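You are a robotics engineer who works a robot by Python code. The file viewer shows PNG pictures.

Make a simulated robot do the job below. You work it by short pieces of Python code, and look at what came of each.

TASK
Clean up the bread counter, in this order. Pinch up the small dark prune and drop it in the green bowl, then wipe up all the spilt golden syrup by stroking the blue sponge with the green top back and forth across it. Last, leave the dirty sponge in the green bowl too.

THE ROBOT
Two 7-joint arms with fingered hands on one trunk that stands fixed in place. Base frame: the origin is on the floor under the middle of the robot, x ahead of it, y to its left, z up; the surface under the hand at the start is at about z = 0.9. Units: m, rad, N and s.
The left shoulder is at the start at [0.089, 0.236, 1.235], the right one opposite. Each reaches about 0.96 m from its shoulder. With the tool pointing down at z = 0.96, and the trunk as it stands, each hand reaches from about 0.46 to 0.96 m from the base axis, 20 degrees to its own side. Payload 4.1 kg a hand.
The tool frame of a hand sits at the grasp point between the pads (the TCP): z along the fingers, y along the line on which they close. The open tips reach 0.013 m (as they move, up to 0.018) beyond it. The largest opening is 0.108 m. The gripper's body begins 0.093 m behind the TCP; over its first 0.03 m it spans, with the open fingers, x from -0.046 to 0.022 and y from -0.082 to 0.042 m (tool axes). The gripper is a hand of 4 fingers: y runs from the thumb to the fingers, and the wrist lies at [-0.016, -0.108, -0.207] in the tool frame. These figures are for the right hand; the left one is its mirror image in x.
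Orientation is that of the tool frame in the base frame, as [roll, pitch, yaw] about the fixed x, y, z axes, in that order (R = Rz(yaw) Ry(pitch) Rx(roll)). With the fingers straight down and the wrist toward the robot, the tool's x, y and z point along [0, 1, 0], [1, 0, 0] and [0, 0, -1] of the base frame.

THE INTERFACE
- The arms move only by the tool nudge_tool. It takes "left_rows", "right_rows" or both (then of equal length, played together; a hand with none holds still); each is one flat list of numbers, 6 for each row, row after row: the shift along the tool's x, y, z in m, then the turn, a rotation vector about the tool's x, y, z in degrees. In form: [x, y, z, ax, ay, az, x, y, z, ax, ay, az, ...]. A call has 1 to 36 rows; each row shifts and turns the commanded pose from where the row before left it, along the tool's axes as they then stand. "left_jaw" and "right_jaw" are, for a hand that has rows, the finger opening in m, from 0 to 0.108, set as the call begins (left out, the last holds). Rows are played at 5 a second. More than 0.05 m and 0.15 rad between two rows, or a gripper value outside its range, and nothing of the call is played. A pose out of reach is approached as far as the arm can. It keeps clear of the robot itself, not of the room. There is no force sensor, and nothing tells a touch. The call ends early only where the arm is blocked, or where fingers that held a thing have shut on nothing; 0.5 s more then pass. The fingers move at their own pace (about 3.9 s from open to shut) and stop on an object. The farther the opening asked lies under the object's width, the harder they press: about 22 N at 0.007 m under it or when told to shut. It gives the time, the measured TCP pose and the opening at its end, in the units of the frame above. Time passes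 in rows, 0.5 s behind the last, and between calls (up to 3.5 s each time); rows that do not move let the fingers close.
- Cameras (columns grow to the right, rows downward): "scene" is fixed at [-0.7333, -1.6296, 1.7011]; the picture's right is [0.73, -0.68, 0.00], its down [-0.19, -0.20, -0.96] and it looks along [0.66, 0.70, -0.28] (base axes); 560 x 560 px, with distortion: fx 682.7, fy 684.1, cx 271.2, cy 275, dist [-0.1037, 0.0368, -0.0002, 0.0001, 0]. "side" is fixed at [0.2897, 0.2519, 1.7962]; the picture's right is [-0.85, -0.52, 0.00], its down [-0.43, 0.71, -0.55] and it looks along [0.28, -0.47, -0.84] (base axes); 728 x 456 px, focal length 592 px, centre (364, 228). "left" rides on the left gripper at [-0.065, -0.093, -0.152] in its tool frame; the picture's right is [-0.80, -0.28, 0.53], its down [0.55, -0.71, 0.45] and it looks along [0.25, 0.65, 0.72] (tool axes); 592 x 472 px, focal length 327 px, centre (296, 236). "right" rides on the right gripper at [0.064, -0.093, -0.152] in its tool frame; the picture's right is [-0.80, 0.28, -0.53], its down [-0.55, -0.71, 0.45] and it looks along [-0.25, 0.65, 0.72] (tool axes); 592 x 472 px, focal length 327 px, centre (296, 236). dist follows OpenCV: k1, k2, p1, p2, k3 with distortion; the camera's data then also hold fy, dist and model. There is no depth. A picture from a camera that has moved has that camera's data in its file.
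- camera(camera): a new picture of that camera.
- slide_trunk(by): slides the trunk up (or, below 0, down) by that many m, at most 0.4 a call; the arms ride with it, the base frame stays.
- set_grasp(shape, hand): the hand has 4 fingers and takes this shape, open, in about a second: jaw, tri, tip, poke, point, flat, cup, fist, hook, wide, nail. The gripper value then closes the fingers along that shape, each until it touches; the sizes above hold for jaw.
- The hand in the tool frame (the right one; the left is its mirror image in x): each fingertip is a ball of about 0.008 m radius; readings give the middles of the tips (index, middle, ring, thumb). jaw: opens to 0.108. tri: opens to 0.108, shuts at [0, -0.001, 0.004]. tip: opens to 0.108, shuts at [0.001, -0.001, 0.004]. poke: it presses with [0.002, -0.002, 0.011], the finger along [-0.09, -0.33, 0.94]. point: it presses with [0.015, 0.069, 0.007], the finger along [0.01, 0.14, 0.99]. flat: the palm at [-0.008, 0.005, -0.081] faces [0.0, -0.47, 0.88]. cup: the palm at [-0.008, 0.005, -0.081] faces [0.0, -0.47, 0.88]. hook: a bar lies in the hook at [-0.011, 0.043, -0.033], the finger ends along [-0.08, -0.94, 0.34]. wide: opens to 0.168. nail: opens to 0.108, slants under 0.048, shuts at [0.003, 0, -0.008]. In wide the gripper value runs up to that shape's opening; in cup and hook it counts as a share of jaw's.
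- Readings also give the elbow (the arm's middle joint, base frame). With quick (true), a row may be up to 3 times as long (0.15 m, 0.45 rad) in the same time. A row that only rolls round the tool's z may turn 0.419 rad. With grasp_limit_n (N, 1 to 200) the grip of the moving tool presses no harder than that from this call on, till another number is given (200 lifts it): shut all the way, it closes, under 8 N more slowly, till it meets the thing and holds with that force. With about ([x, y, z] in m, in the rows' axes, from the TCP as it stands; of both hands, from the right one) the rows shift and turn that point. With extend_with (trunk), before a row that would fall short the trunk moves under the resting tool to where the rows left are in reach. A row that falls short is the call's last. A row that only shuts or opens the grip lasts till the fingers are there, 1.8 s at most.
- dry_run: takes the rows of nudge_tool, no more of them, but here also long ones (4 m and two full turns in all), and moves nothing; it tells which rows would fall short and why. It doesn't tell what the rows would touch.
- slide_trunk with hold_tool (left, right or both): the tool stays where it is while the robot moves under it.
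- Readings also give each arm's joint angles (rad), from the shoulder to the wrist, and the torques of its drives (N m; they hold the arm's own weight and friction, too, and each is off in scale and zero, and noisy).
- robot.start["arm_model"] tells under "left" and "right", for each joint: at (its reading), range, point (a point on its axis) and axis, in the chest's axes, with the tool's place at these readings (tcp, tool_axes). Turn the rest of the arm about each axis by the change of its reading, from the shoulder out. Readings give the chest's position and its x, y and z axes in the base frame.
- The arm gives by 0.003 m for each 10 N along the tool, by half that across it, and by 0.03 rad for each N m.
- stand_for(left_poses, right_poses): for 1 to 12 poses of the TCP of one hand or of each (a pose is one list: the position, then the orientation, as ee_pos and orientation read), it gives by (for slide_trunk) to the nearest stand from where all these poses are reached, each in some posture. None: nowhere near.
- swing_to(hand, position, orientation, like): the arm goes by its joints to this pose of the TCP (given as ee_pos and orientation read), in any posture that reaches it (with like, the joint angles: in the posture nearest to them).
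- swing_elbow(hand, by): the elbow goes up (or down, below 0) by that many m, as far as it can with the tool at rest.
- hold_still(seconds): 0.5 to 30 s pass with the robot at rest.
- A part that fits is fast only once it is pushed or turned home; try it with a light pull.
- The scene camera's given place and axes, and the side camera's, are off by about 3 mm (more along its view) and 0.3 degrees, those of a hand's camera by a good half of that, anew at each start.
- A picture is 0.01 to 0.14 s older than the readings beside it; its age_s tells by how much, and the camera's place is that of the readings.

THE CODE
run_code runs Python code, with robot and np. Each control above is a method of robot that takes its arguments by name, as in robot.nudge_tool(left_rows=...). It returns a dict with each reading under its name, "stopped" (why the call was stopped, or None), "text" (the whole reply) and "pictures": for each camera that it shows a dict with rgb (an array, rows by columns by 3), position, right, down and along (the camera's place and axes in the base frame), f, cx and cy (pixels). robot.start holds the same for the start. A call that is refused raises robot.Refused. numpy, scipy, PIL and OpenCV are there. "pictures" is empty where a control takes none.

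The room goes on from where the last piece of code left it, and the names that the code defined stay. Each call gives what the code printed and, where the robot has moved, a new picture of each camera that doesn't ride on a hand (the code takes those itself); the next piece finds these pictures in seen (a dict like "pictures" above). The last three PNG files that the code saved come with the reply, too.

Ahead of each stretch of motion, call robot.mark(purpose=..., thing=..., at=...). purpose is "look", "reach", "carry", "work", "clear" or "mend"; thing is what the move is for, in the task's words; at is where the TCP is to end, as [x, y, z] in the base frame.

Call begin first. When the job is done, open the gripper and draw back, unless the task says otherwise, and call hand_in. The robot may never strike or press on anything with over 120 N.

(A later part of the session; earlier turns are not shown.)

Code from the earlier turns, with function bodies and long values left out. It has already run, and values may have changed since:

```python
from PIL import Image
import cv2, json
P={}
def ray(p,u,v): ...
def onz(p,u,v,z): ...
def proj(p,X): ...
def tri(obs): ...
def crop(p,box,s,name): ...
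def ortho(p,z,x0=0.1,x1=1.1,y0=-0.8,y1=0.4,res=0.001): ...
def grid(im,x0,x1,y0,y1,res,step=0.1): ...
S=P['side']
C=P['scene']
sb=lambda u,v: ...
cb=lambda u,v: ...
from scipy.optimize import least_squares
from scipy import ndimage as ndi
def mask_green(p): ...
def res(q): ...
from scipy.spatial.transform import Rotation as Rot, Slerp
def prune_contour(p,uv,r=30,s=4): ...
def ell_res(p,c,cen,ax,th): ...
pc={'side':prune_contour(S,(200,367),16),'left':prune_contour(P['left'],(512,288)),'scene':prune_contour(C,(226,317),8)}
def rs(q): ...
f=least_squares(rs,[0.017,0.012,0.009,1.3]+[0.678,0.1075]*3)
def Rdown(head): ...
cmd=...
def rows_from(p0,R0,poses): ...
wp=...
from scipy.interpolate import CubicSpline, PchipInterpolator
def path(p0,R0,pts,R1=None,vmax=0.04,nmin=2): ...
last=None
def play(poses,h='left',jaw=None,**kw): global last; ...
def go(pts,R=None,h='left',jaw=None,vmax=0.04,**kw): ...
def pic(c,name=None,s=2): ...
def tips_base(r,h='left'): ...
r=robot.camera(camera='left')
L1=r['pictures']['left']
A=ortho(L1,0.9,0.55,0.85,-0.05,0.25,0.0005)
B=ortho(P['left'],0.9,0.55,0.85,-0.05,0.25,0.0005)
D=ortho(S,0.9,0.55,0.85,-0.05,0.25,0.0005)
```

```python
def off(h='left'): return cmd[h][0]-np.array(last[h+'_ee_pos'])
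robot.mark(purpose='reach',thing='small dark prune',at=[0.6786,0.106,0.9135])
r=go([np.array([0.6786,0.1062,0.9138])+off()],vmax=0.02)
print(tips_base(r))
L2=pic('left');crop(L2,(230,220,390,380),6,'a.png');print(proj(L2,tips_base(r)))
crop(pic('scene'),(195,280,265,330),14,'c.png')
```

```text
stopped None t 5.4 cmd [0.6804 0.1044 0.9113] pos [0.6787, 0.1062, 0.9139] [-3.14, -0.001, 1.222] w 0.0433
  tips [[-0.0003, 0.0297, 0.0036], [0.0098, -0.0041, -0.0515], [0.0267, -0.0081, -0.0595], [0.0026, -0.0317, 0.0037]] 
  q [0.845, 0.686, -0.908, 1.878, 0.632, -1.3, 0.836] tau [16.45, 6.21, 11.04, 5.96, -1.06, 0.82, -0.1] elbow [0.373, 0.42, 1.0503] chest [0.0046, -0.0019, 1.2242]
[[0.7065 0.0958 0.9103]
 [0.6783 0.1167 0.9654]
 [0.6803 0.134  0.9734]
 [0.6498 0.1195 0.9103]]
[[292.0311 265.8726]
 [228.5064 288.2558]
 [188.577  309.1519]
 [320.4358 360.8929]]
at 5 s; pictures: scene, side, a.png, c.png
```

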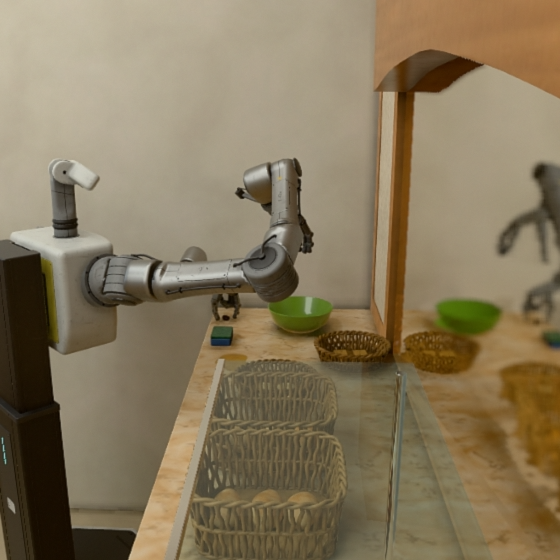

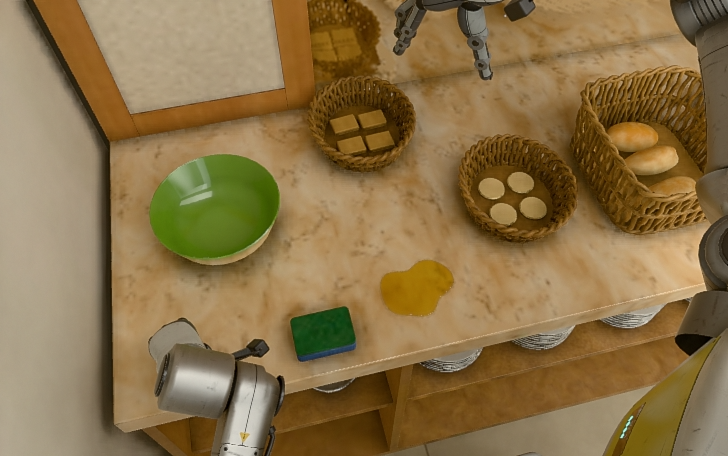

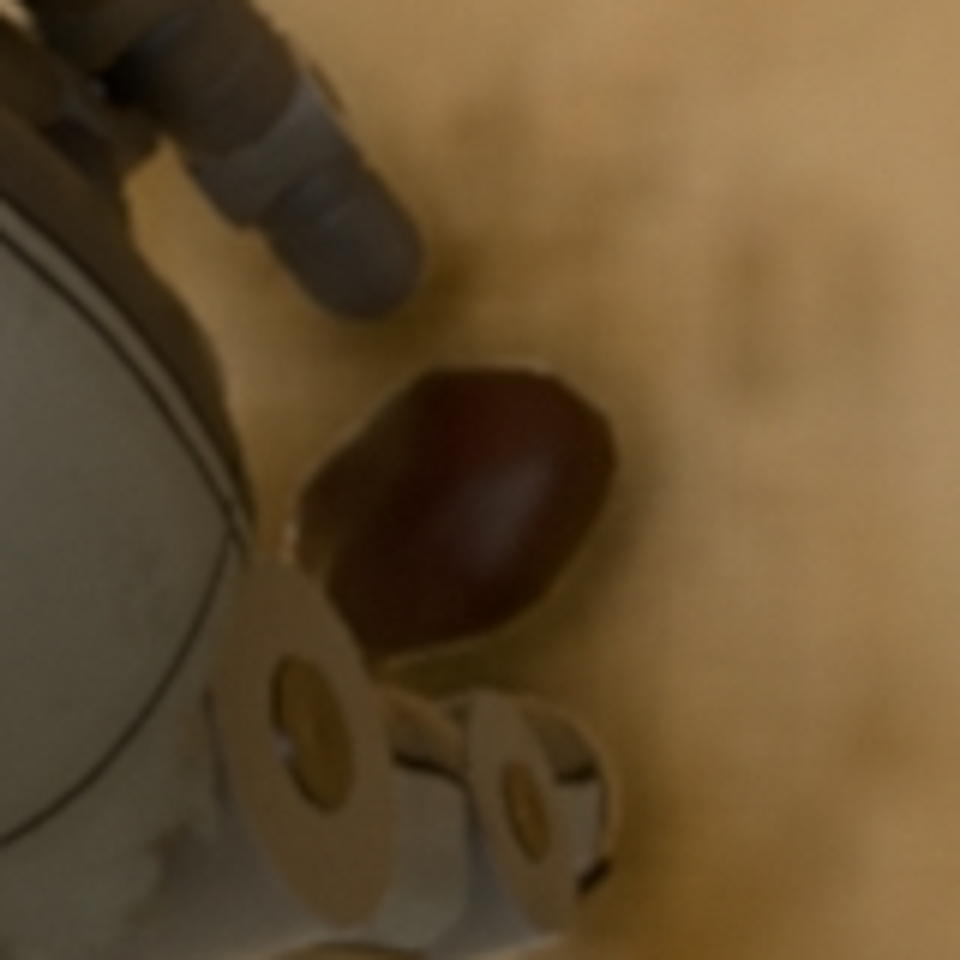

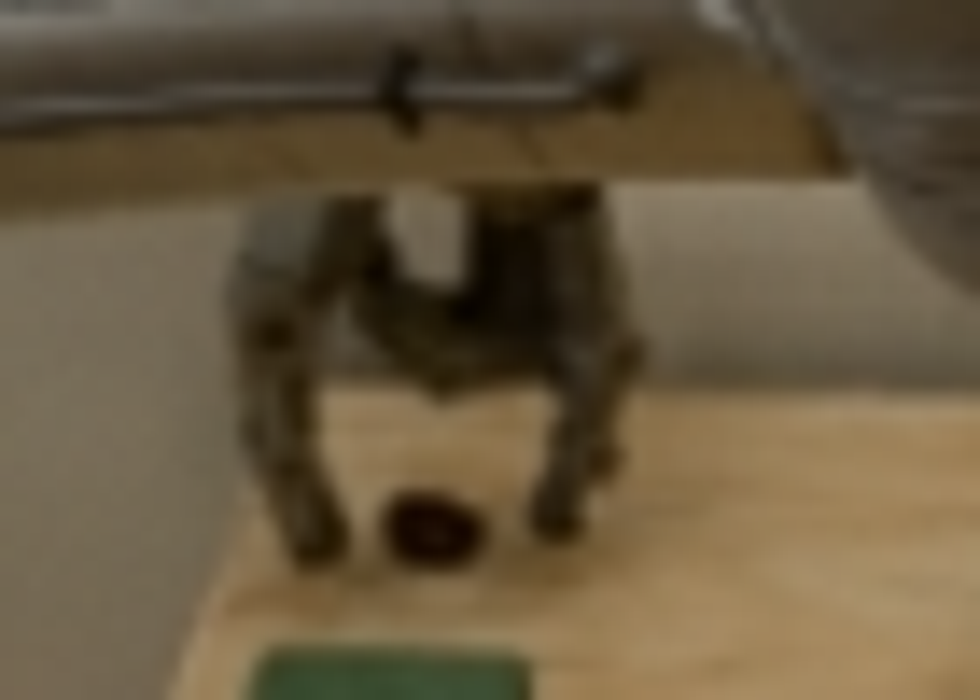

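```python
p,R=cmd['left'];p=p+[0.0005,-0.0005,-0.0008]
r=play([(p,R)]*6,jaw=0.0,grasp_limit_n=6)
L3=pic('left');crop(L3,(230,220,390,380),6,'a.png')
if 0.017<r['left_width']<0.028:
    robot.mark(purpose='carry',thing='small dark prune',at=[0.8128,-0.1187,0.96])
    r=play([(p+[0,0,z],R) for z in (0.005,0.013,0.023,0.037,0.052,0.06)])
    crop(pic('left'),(230,220,390,380),6,'b.png')
```

```text
stopped None t 7.0 cmd [0.6809 0.1039 0.9105] pos [0.6792, 0.1058, 0.9139] [-3.141, -0.001, 1.222] w 0.0209
  tips [[0.0001, 0.0167, 0.0041], [0.0102, -0.0037, -0.0554], [0.027, -0.0075, -0.0623], [0.0006, -0.0185, 0.003]] 
  q [0.845, 0.686, -0.909, 1.876, 0.628, -1.299, 0.836] tau [15.67, 6.69, 10.02, 5.49, -0.64, 0.12, -0.2] elbow [0.373, 0.42, 1.0503] chest [0.0044, -0.0019, 1.2241]
stopped None t 8.7 cmd [0.6809 0.1039 0.9705] pos [0.6801, 0.1054, 0.9731] [-3.14, -0.001, 1.222] w 0.0194
  tips [[0.0001, 0.0167, 0.0041], [0.0089, -0.0033, -0.0633], [0.0273, -0.0053, -0.0712], [0.0006, -0.0185, 0.003]] 
  q [0.929, 0.721, -0.867, 1.932, 0.728, -1.388, 0.852] tau [17.58, 7.67, 11.58, 5.62, -1.04, 0.79, -0.17] elbow [0.3857, 0.4228, 1.0827] chest [0.0046, -0.0018, 1.2241]
at 9 s; pictures: scene, side, a.png, b.png
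```

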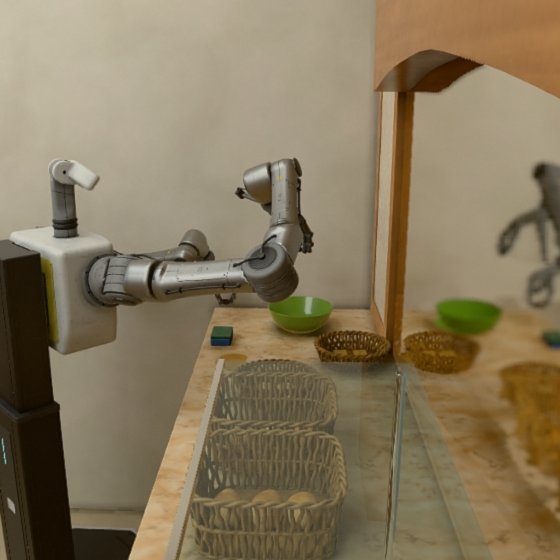

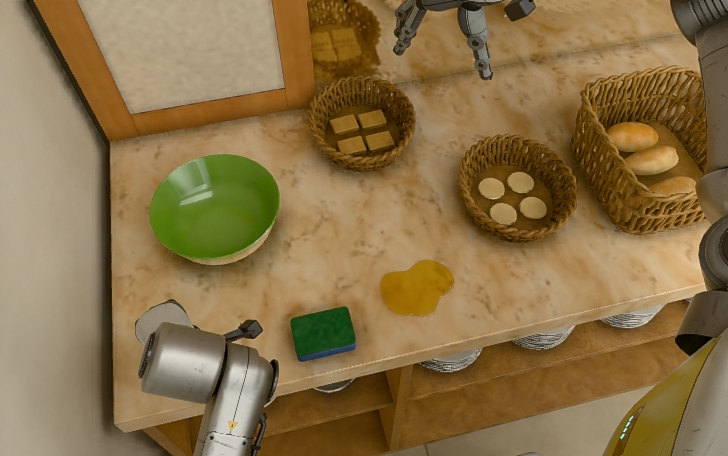

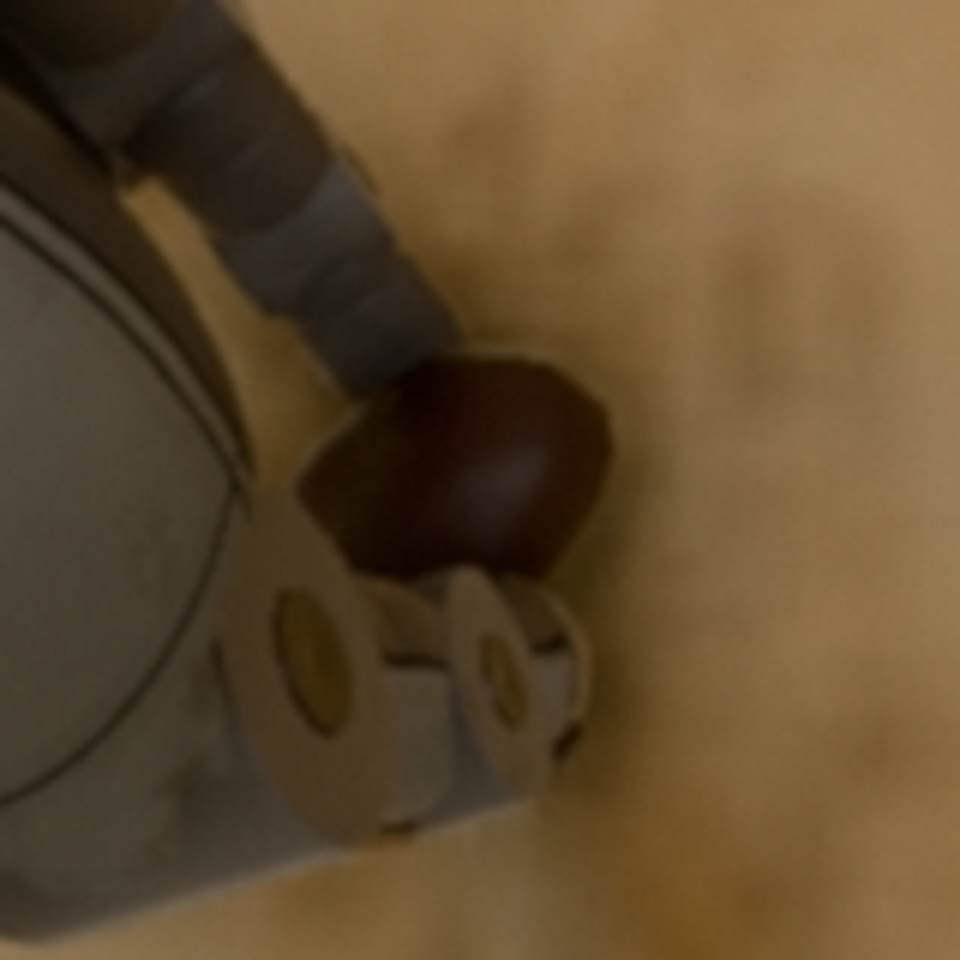

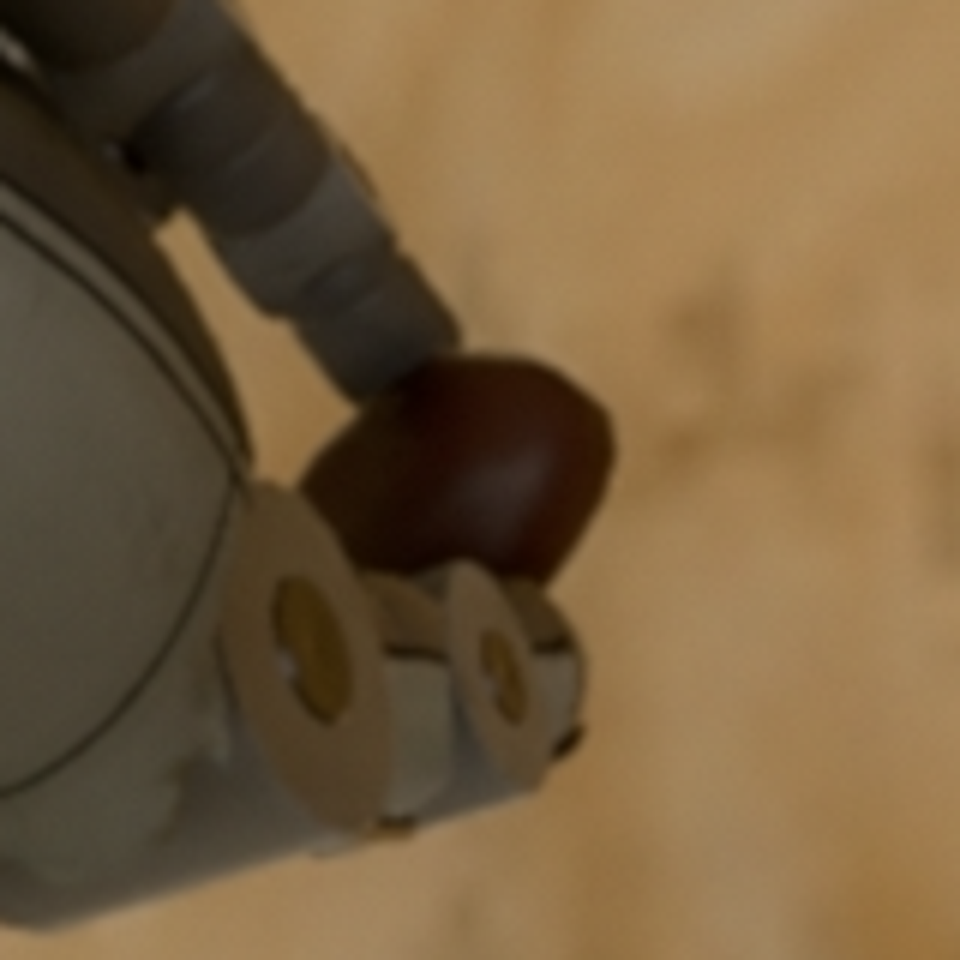

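```python
B=np.array([0.8128,-0.1187,0]); U=np.array([np.cos(np.radians(46.5)),np.sin(np.radians(46.5)),0]); V=np.array([U[1],-U[0],0]); Z=np.array([0,0,1.])
tgt=B+0.028*V+0.945*Z
o=off()
robot.mark(purpose='carry',thing='small dark prune',at=[float(x) for x in tgt])
r=go([np.array([0.71,0.05,1.015])+o,B-0.025*V+[-0.01,0.02,1.015]+o,tgt+0.035*Z-0.004*V+o,tgt+o],Rdown(-43.5),vmax=0.04)
L4=pic('left','a.png')
```

```text
stopped None t 11.8 cmd [ 0.8339 -0.1395  0.9424] pos [0.8342, -0.1383, 0.9644] [3.137, -0.002, 0.839] w 0.0193
  tips [[0.0001, 0.0167, 0.0041], [0.0089, -0.0033, -0.0633], [0.0273, -0.0053, -0.0712], [0.0006, -0.0185, 0.003]] 
  q [1.566, -0.026, -1.283, 0.387, 1.553, -0.827, -0.045] tau [21.84, 7.3, 5.27, 0.94, -0.7, 1.2, -0.07] elbow [0.4441, 0.0868, 1.207] chest [0.0059, -0.0022, 1.2242]
at 12 s; pictures: scene, side, a.png
```

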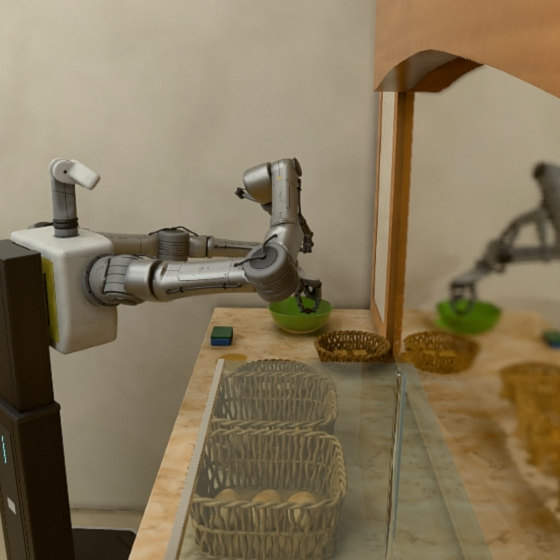

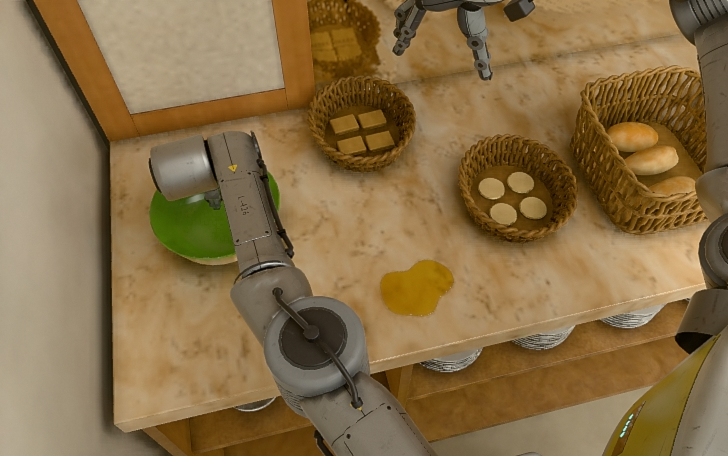

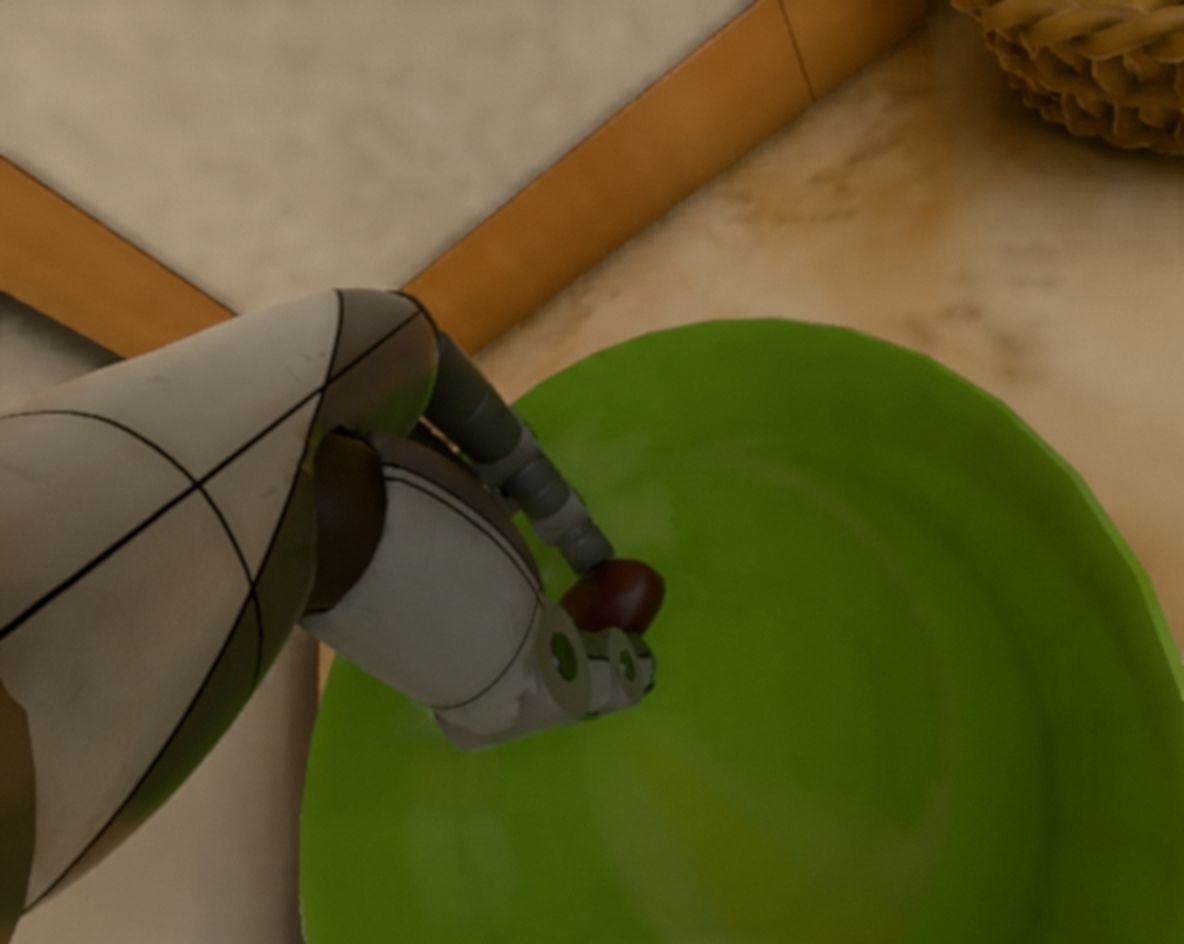

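```python
print(last['text'])
def tcp_from_cam(p):
    p0=P['left'];R0=Rot.from_euler('xyz',robot.start['left_orientation']).as_matrix()
    M0=np.stack([p0['right'],p0['down'],p0['along']],1);M=np.stack([p['right'],p['down'],p['along']],1)
    R=M@M0.T@R0
    t=p['position']+M@M0.T@(np.array(robot.start['left_ee_pos'])-p0['position'])
    return t,Rot.from_matrix(R).as_euler('xyz')
print(tcp_from_cam(L4),tcp_from_cam(pic('left')))
```

```text
time: 11.8
left_ee_pos: [0.8342, -0.1383, 0.9644]
left_orientation: [3.137, -0.002, 0.839]
left_width: 0.0193
left_shape: tip
left_fingertips: [[0.0001, 0.0167, 0.0041], [0.0089, -0.0033, -0.0633], [0.0273, -0.0053, -0.0712], [0.0006, -0.0185, 0.003]]
left_joint angles: [1.566, -0.026, -1.283, 0.387, 1.553, -0.827, -0.045]
left_joint torques: [21.84, 7.3, 5.27, 0.94, -0.7, 1.2, -0.07]
left_elbow: [0.4441, 0.0868, 1.207]
left hand out of reach, approached as far as the arm can: row 12 (row 12: the arm is stretched; short by 0.015 m and 0.017 rad)
right_ee_pos: [0.5311, -0.3391, 1.2483]
right_orientation: [-3.139, -0.001, 1.57]
right_width: 0.1078
right_shape: jaw
right_fingertips: [[0.0088, 0.0604, 0.0044], [-0.0102, 0.0626, 0.0037], [-0.0286, 0.0611, -0.0003], [-0.0065, -0.0613, 0.0019]]
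right_joint angles: [1.114, 1.496, -0.396, 1.904, -1.656, 1.637, -2.471]
right_joint torques: [10.82, 11.94, 9.63, -4.03, 0.33, -0.81, 0.03]
right_elbow: [0.2391, -0.5832, 1.2999]
left joints allow a turn about the tool's z of: [0.0, 0.0]
trunk travel left (down, up): [-0.73, 0.21]
chest position: [0.0059, -0.0022, 1.2242]
chest axes: [[1.0, 0.0001, -0.0047], [-0.0001, 1.0, 0.0023], [0.0047, -0.0023, 1.0]]
(array([ 0.8336, -0.1375,  0.9647]), array([3.1382, 0.0005, 0.8382])) (array([ 0.8336, -0.1375,  0.9647]), array([3.1382, 0.0005, 0.8382]))
at 12 s; pictures: none, as the robot has not moved
```

```python
def sync(h='left'): cmd[h]=(np.array(last[h+'_ee_pos']),Rot.from_euler('xyz',last[h+'_orientation']))
sync()
print(robot.dry_run(left_rows=[0]*6)['text'],tips_base(last))
robot.mark(purpose='clear',thing='small dark prune',at=[0.828,-0.132,0.962])
p,R=cmd['left']
r=play([(p-V*d,R) for d in (0.003,0.006,0.008,0.009)],jaw=0.05)
print([l for l in r['text'].split('\n') if 'reach' in l])
L5=pic('left','a.png')
print(robot.dry_run(left_rows=[0]*6)['text'],tips_base(last))
```

```text
every row is in reach
left fingertips at the last pose, as now bent (base frame): [[0.842, -0.149, 0.96], [0.833, -0.129, 1.027], [0.844, -0.114, 1.035], [0.816, -0.124, 0.961]] [[ 0.8467 -0.1494  0.9604]
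 [ 0.8374 -0.1294  1.0277]
 [ 0.8482 -0.1143  1.0356]
 [ 0.8209 -0.1255  0.9613]]
stopped None t 13.9 cmd [ 0.8277 -0.1321  0.9644] pos [0.8228, -0.1302, 0.9646] [3.136, -0.002, 0.839] w 0.0484
  tips [[0.0003, 0.0318, 0.0053], [0.009, -0.0043, -0.0511], [0.0271, -0.008, -0.0594], [0.0032, -0.0332, 0.0025]] 
  q [1.525, 0.143, -1.37, 0.745, 1.442, -0.799, 0.211] tau [22.35, 7.67, 8.06, -0.44, -0.79, 1.33, -0.1] elbow [0.4668, 0.1519, 1.2067] chest [0.0051, -0.0025, 1.2252]
[]
every row is in reach
left fingertips at the last pose, as now bent (base frame): [[0.847, -0.153, 0.959], [0.826, -0.122, 1.015], [0.835, -0.106, 1.024], [0.801, -0.107, 0.961]] [[ 0.8467 -0.1512  0.9595]
 [ 0.8253 -0.1205  1.0157]
 [ 0.8346 -0.1046  1.024 ]
 [ 0.8003 -0.1056  0.9619]]
at 14 s; pictures: scene, side, a.png
```

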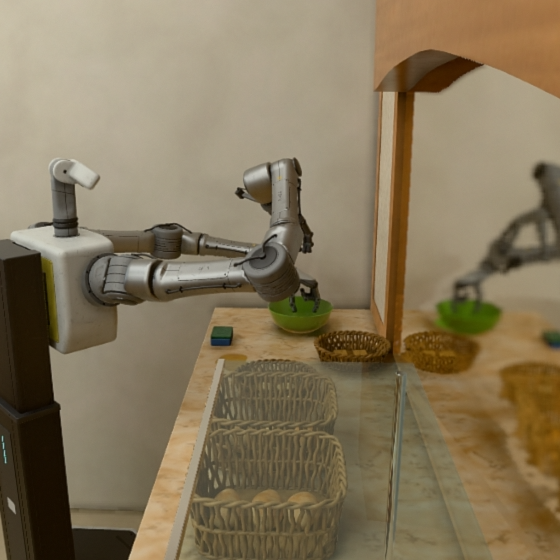

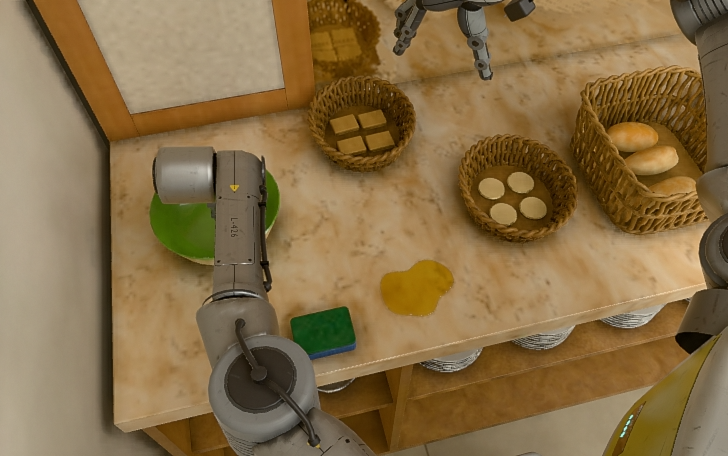

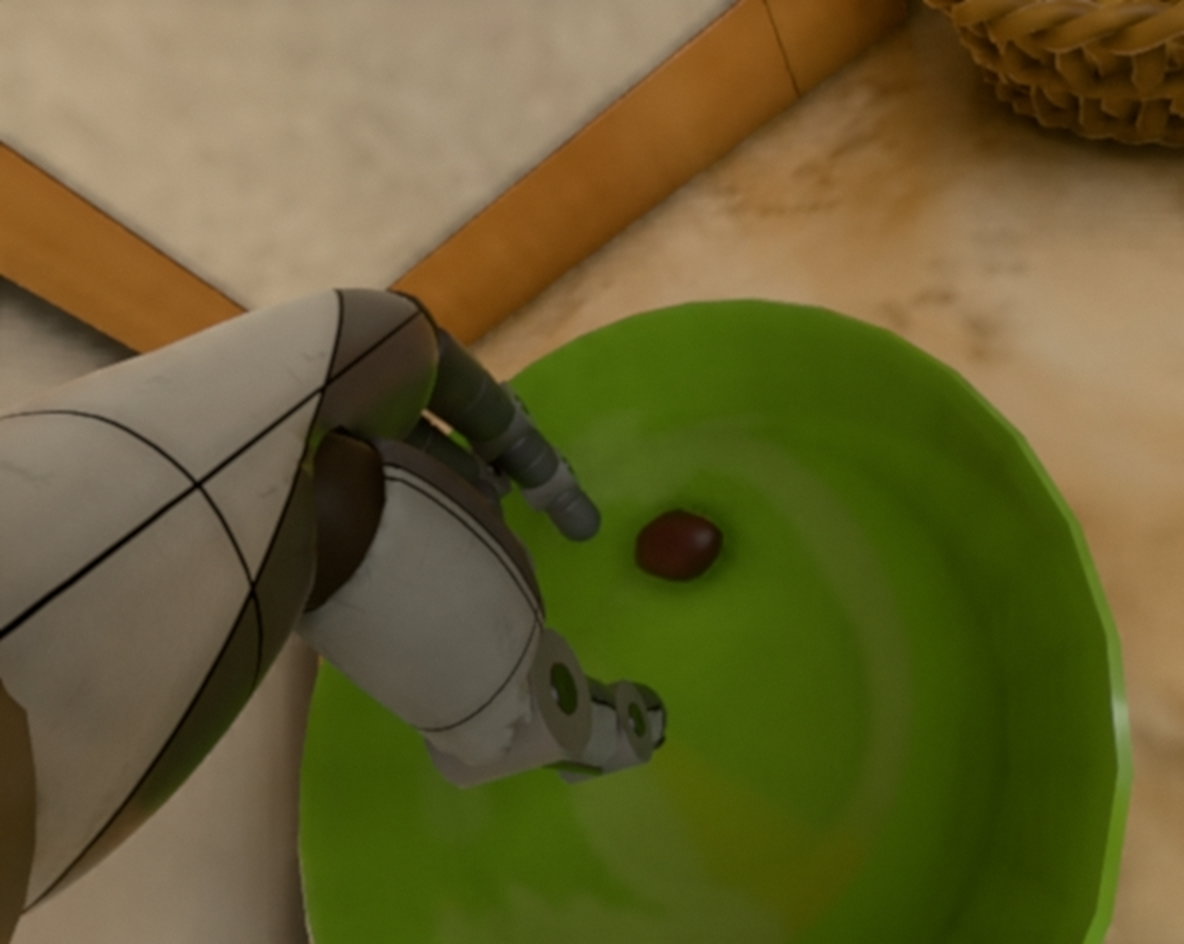

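```python
sync()
SP=np.array([0.543,-0.036,0])
RS=Rdown(-43.6)
g=SP-0.005*U
robot.mark(purpose='reach',thing='blue sponge with the green top',at=[float(g[0]),float(g[1]),0.921])
ps=path(*cmd['left'],[[0.805,-0.122,1.012],[0.68,-0.082,1.025],[0.575,-0.05,1.005],g+0.975*Z],RS,0.045)
print(robot.dry_run(left_rows=rows_from(*cmd['left'],ps))['text'])
r=play(ps,jaw=0.108)
last=robot.set_grasp(shape='jaw',hand='left');print(last['text'])
L6=pic('left','a.png')
```

```text
every row is in reach
left fingertips at the last pose, as now bent (base frame): [[0.564, -0.061, 0.97], [0.544, -0.03, 1.026], [0.554, -0.014, 1.035], [0.519, -0.014, 0.972]]
stopped None t 17.2 cmd [ 0.5396 -0.0396  0.975 ] pos [0.5404, -0.0401, 0.9781] [-3.14, -0.003, 0.806] w 0.101
  tips [[-0.0007, 0.0609, 0.0032], [0.009, -0.0043, -0.0511], [0.0271, -0.008, -0.0594], [0.0072, -0.0611, 0.0014]] 
  q [1.367, 0.75, -1.468, 2.21, 0.775, -1.084, 1.182] tau [16.74, 5.46, 11.5, 2.03, -1.03, 0.58, -0.13] elbow [0.4438, 0.3856, 1.2171] chest [0.005, -0.0018, 1.2221]
time: 18.2
left_ee_pos: [0.5417, -0.0413, 0.9762]
left_orientation: [-3.14, -0.003, 0.806]
left_width: 0.1045
left_shape: jaw
left_fingertips: [[-0.0088, 0.0591, 0.0036], [0.0107, 0.0596, 0.0036], [0.0292, 0.0566, 0.0017], [0.0072, -0.0611, 0.0014]]
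left_joint angles: [1.365, 0.749, -1.47, 2.208, 0.771, -1.082, 1.182]
left_joint torques: [16.76, 6.11, 11.65, 2.34, -1.12, 0.52, -0.11]
left_elbow: [0.443, 0.3855, 1.2148]
right_ee_pos: [0.5309, -0.3392, 1.2484]
right_orientation: [-3.139, -0.001, 1.57]
right_width: 0.1078
right_shape: jaw
right_fingertips: [[0.0088, 0.0604, 0.0044], [-0.0102, 0.0626, 0.0037], [-0.0286, 0.0611, -0.0003], [-0.0065, -0.0613, 0.0019]]
right_joint angles: [1.114, 1.496, -0.396, 1.899, -1.655, 1.637, -2.477]
right_joint torques: [11.38, 11.16, 9.31, -3.85, 0.27, -0.75, 0.05]
right_elbow: [0.2383, -0.5841, 1.2996]
trunk travel left (down, up): [-0.73, 0.21]
chest position: [0.005, -0.0018, 1.2221]
chest axes: [[1.0, 0.0, -0.0039], [0.0, 1.0, 0.0013], [0.0039, -0.0013, 1.0]]
at 18 s; pictures: scene, side, a.png
```

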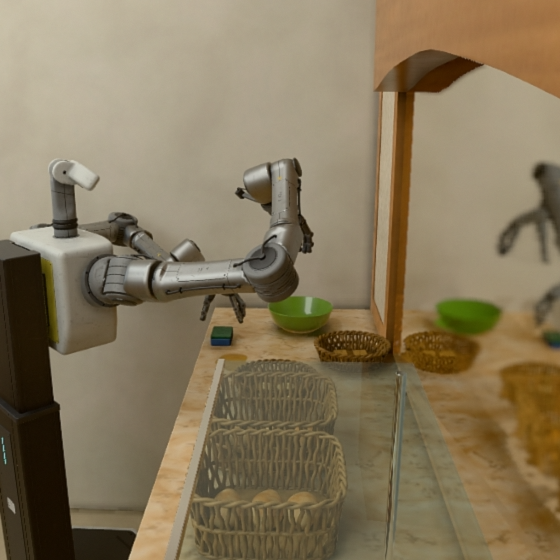

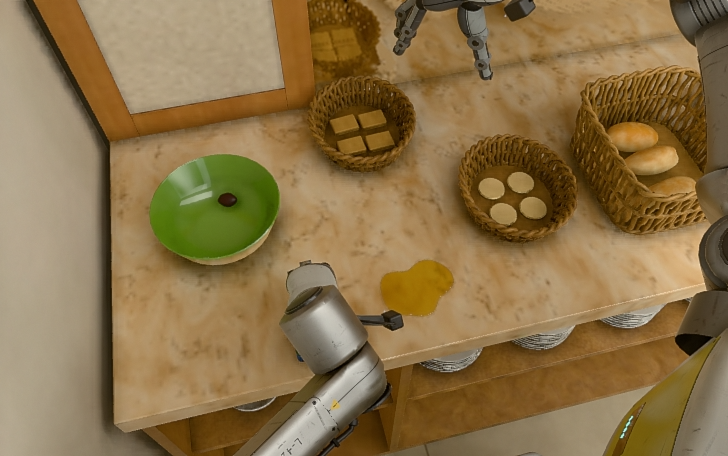

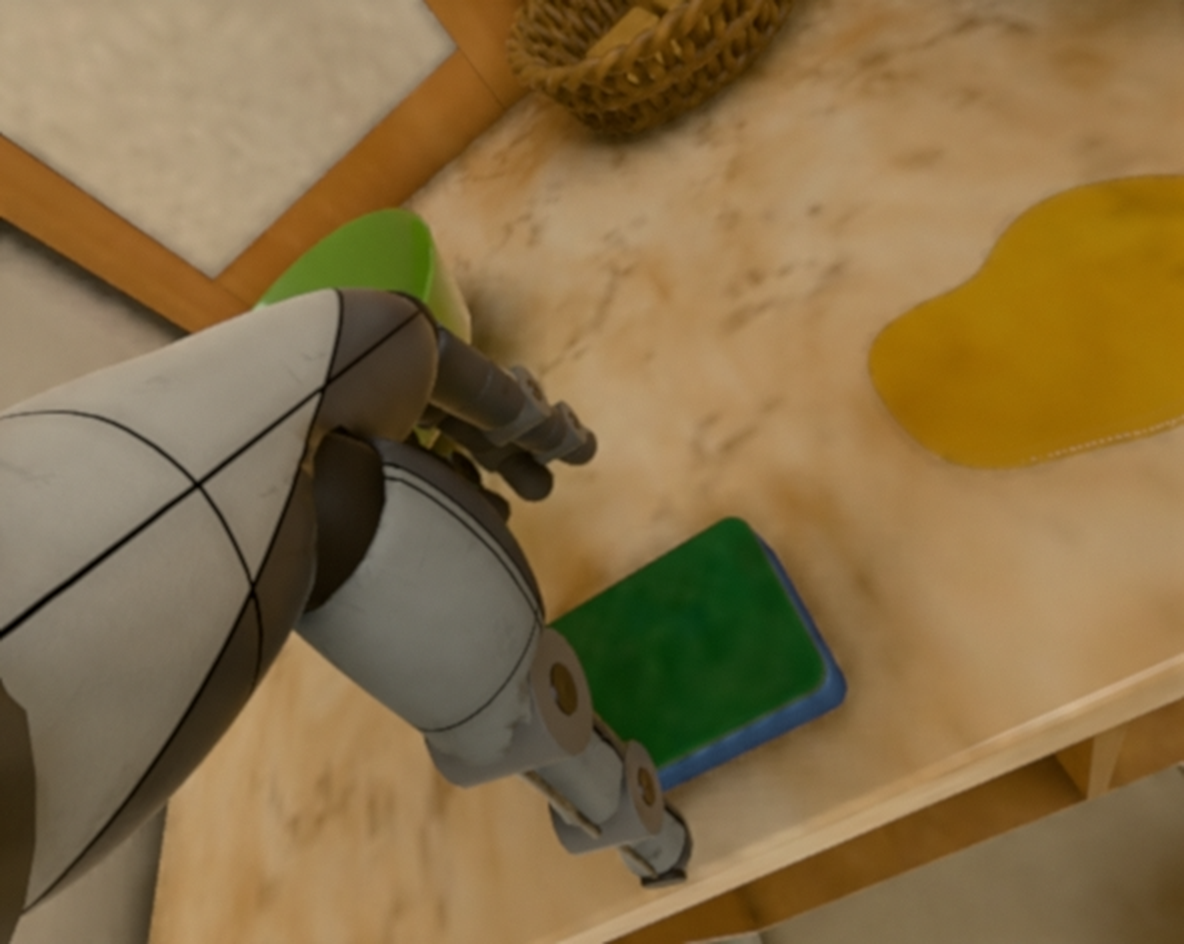

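```python
def cal(p):
    q=dict(p);q['cx']=p['cx']-2.2;q['cy']=p['cy']-2.8;return q
def orthoUV(p,z,c,hu=0.15,hv=0.12,res=0.0005,step=0.02,lines=True):
    # picture: right = -U, up = +V ; origin c
    us=np.arange(hu,-hu,-res);vs=np.arange(hv,-hv,-res)
    Vv,Uu=np.meshgrid(vs,us,indexing='ij')
    X=np.array([c[0],c[1],z])+Uu.reshape(-1,1)*U+Vv.reshape(-1,1)*V
    uv=proj(p,X).reshape(Uu.shape+(2,)).astype(np.float32)
    im=cv2.remap(p['rgb'],uv[...,0],uv[...,1],cv2.INTER_CUBIC)
    if lines:
        ov=im.copy()
        for u in np.arange(-np.floor(hu/step)*step,hu,step):
            k=int(round((hu-u)/res));cv2.line(ov,(k,0),(k,im.shape[0]),(0,255,255),1);cv2.putText(ov,f'{u*100:.0f}',(k+2,12),0,0.4,(255,255,255),1);cv2.putText(im,f'{u*100:.0f}',(k+2,12),0,0.4,(255,255,255),1)
        for v in np.arange(-np.floor(hv/step)*step,hv,step):
            k=int(round((hv-v)/res));cv2.line(ov,(0,k),(im.shape[1],k),(0,255,255),1);cv2.putText(ov,f'{v*100:.0f}',(2,k-2),0,0.4,(255,255,255),1);cv2.putText(im,f'{v*100:.0f}',(2,k-2),0,0.4,(255,255,255),1)
        im=cv2.addWeighted(im,0.7,ov,0.3,0)
    return im
Image.fromarray(np.hstack([orthoUV(p,0.931,SP,0.07,0.06,0.00025,0.01) for p in (cal(L6),S)])).save('a.png')
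SY=np.array([0.457,-0.195,0])
Image.fromarray(np.hstack([orthoUV(p,0.901,SY,0.16,0.2) for p in (cal(L6),S)])).save('b.png')
print(tcp_from_cam(L6))
```

```text
(array([ 0.5409, -0.04  ,  0.9764]), array([-3.1367, -0.0023,  0.8049]))
at 18 s; pictures: a.png, b.png
```

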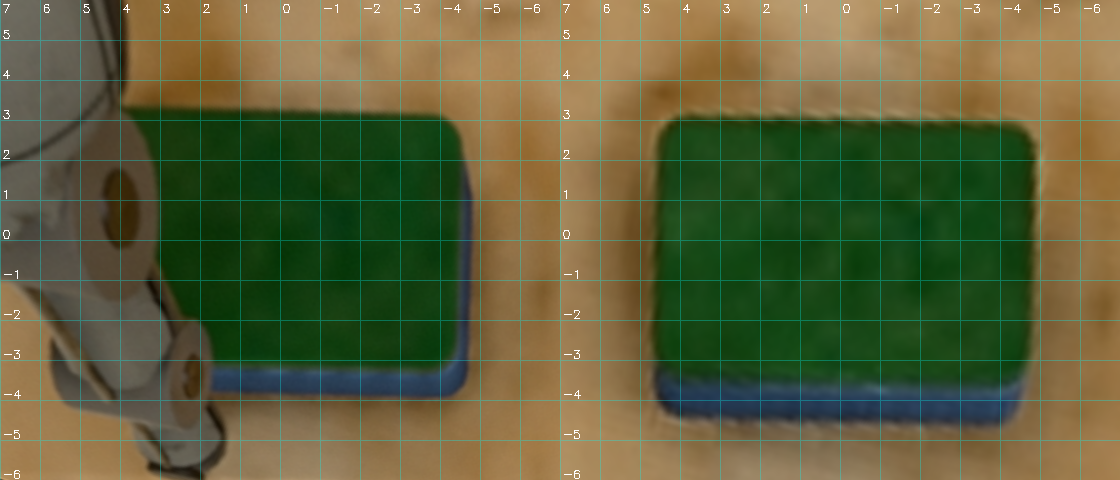

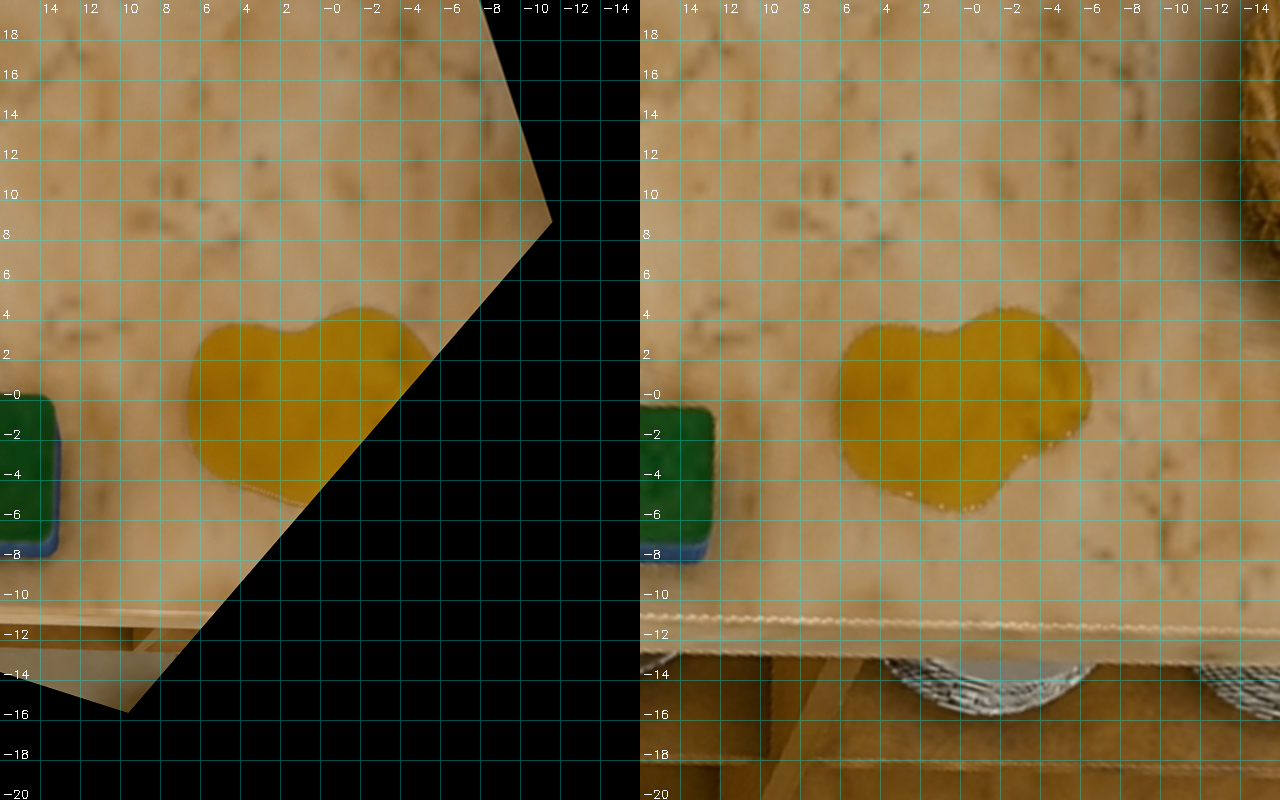

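```python
sync()
SPc=SP+0.0015*U+0.0005*V
U=np.array([1,1,0])/2**.5;V=np.array([1,-1,0])/2**.5
RS=Rdown(-45)
g=SPc-0.006*U+0.9205*Z
robot.mark(purpose='reach',thing='blue sponge with the green top',at=[float(x) for x in g])
r=go([g],RS,jaw=0.085,vmax=0.02)
p,R=cmd['left']
r=play([(p,R)]*6,jaw=0.0,grasp_limit_n=18)
print(tips_base(r))
L7=pic('left','a.png');crop(pic('scene'),(190,305,260,365),14,'c.png')
```

```text
stopped None t 19.7 cmd [ 0.5402 -0.0395  0.9205] pos [0.5385, -0.0363, 0.9173] [-3.14, 0.007, 0.79] w 0.0861
  tips [[-0.0092, 0.0506, 0.0053], [0.0092, 0.0496, 0.0041], [0.0279, 0.0517, 0.0002], [0.0062, -0.05, 0.0035]] 
  q [1.262, 0.721, -1.529, 2.157, 0.642, -1.026, 1.175] tau [16.14, 5.9, 11.99, 3.46, -1.04, 0.68, -0.12] elbow [0.4357, 0.3906, 1.1722] chest [0.005, -0.0018, 1.2222]
stopped None t 25.2 cmd [ 0.5402 -0.0395  0.9205] pos [0.5387, -0.0361, 0.9174] [-3.141, 0.004, 0.783] w 0.0077
  tips [[-0.0085, -0.0014, 0.003], [0.0115, 0.0001, 0.0041], [0.0277, 0.0022, 0.001], [0.0031, -0.0351, 0.0034]] 
  q [1.26, 0.724, -1.529, 2.157, 0.639, -1.019, 1.166] tau [16.36, 4.98, 11.11, 3.18, -0.88, 0.52, -0.1] elbow [0.435, 0.3878, 1.1691] chest [0.0047, -0.0017, 1.2222]
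[[ 0.5317 -0.0411  0.9144]
 [ 0.5469 -0.0281  0.9133]
 [ 0.5599 -0.0181  0.9163]
 [ 0.5161 -0.009   0.914 ]]
at 25 s; pictures: scene, side, a.png, c.png
```

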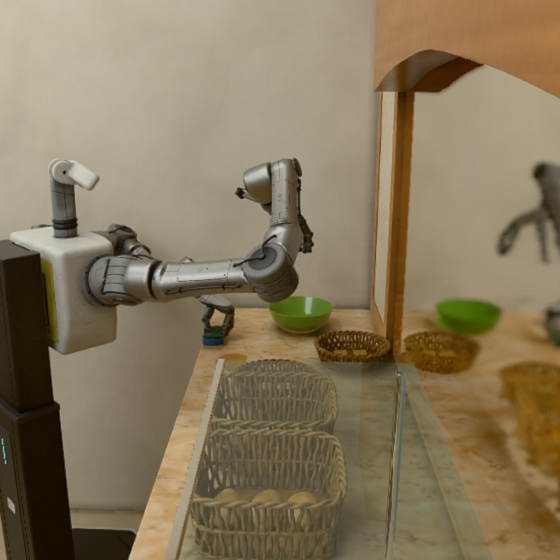

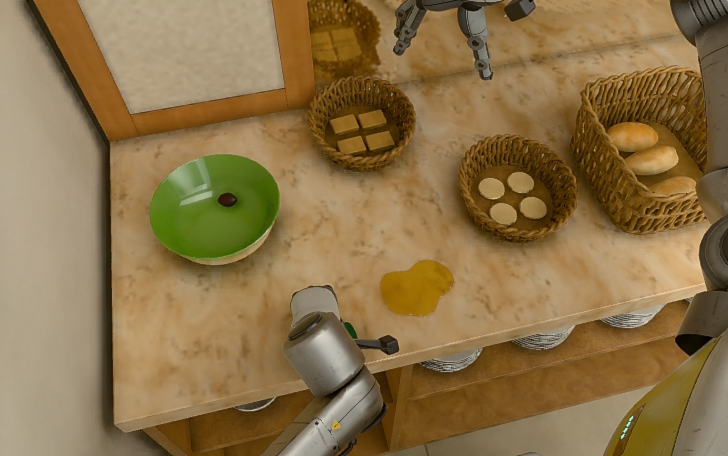

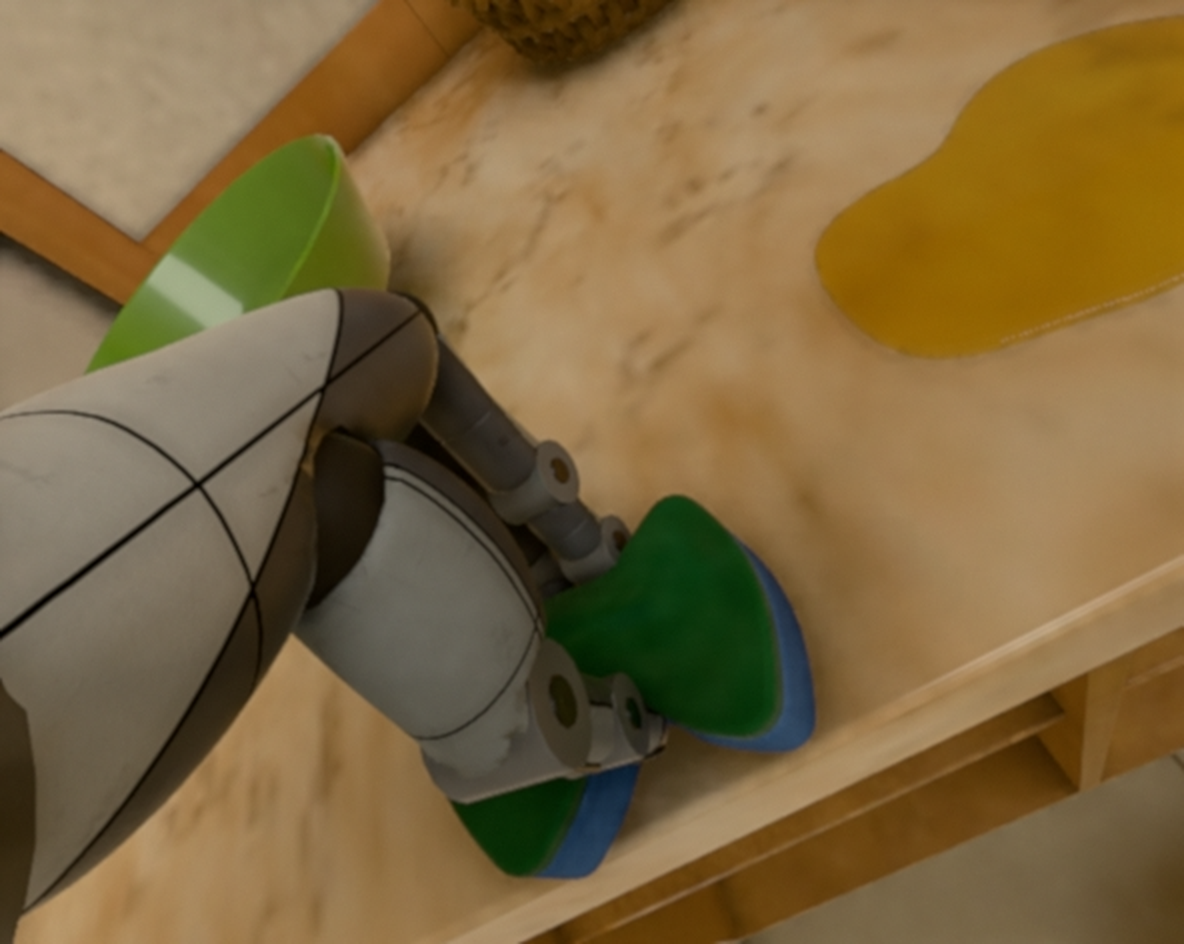

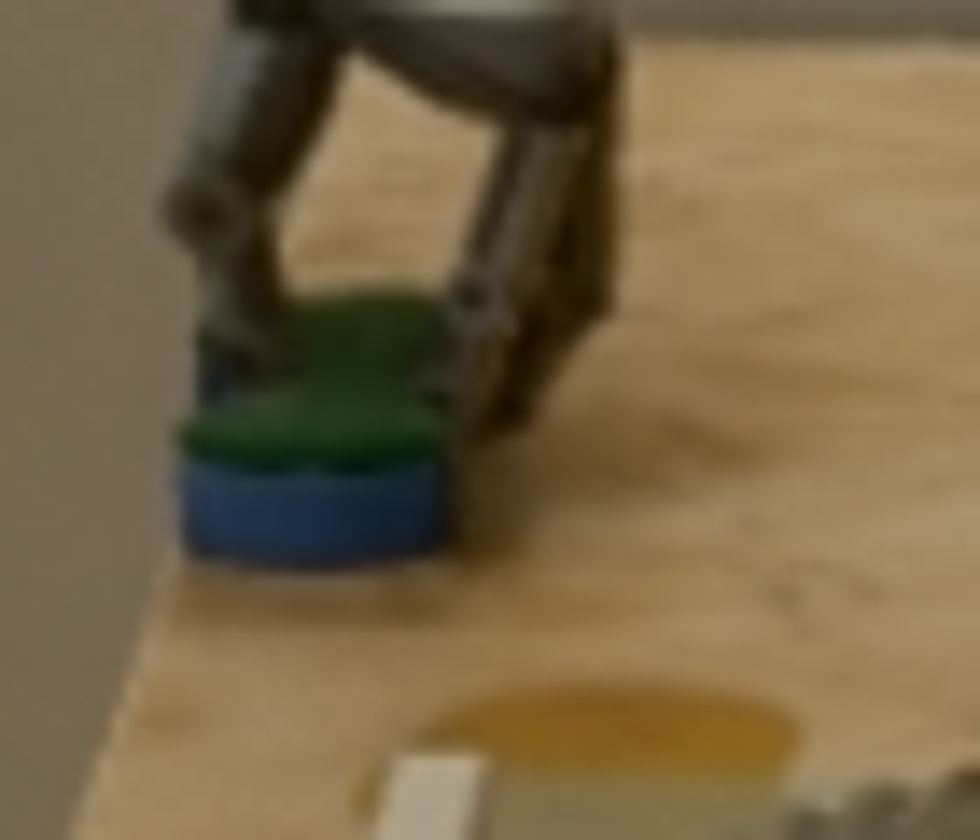

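```python
robot.mark(purpose='reach',thing='blue sponge with the green top',at=[float(x) for x in g])
print(robot.dry_run(left_rows=[0]*6)['text'])
p,R=cmd['left']
r=play([(p,R)]*5,jaw=0.044)
print(tips_base(r));print(robot.dry_run(left_rows=[0]*6)['text'])
L8=pic('left','a.png');crop(pic('scene'),(190,305,260,365),14,'c.png')
Image.fromarray(np.hstack([orthoUV(cal(p),0.931,r['left_ee_pos'],0.07,0.07,0.00025,0.01) for p in (L7,L8)])).save('b.png')
```

```text
every row is in reach
left fingertips at the last pose, as now bent (base frame): [[0.532, -0.043, 0.916], [0.547, -0.03, 0.915], [0.56, -0.019, 0.918], [0.516, -0.011, 0.916]]
stopped None t 27.3 cmd [ 0.5402 -0.0395  0.9205] pos [0.5388, -0.0363, 0.9168] [3.141, 0.004, 0.783] w 0.0401
  tips [[-0.0091, 0.0297, 0.0041], [0.0099, 0.0288, 0.0038], [0.0279, 0.0268, 0.0012], [0.0026, -0.0272, 0.0029]] 
  q [1.257, 0.724, -1.529, 2.157, 0.634, -1.018, 1.168] tau [16.84, 5.58, 11.79, 3.35, -1.0, 0.56, -0.14] elbow [0.4352, 0.3901, 1.1744] chest [0.005, -0.0018, 1.2222]
[[ 0.5533 -0.0638  0.9128]
 [ 0.5661 -0.0497  0.913 ]
 [ 0.5775 -0.0356  0.9155]
 [ 0.5214 -0.0152  0.9139]]
every row is in reach
left fingertips at the last pose, as now bent (base frame): [[0.554, -0.065, 0.915], [0.566, -0.051, 0.915], [0.577, -0.038, 0.918], [0.52, -0.016, 0.915]]
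at 27 s; pictures: scene, side, a.png, c.png, b.png
```

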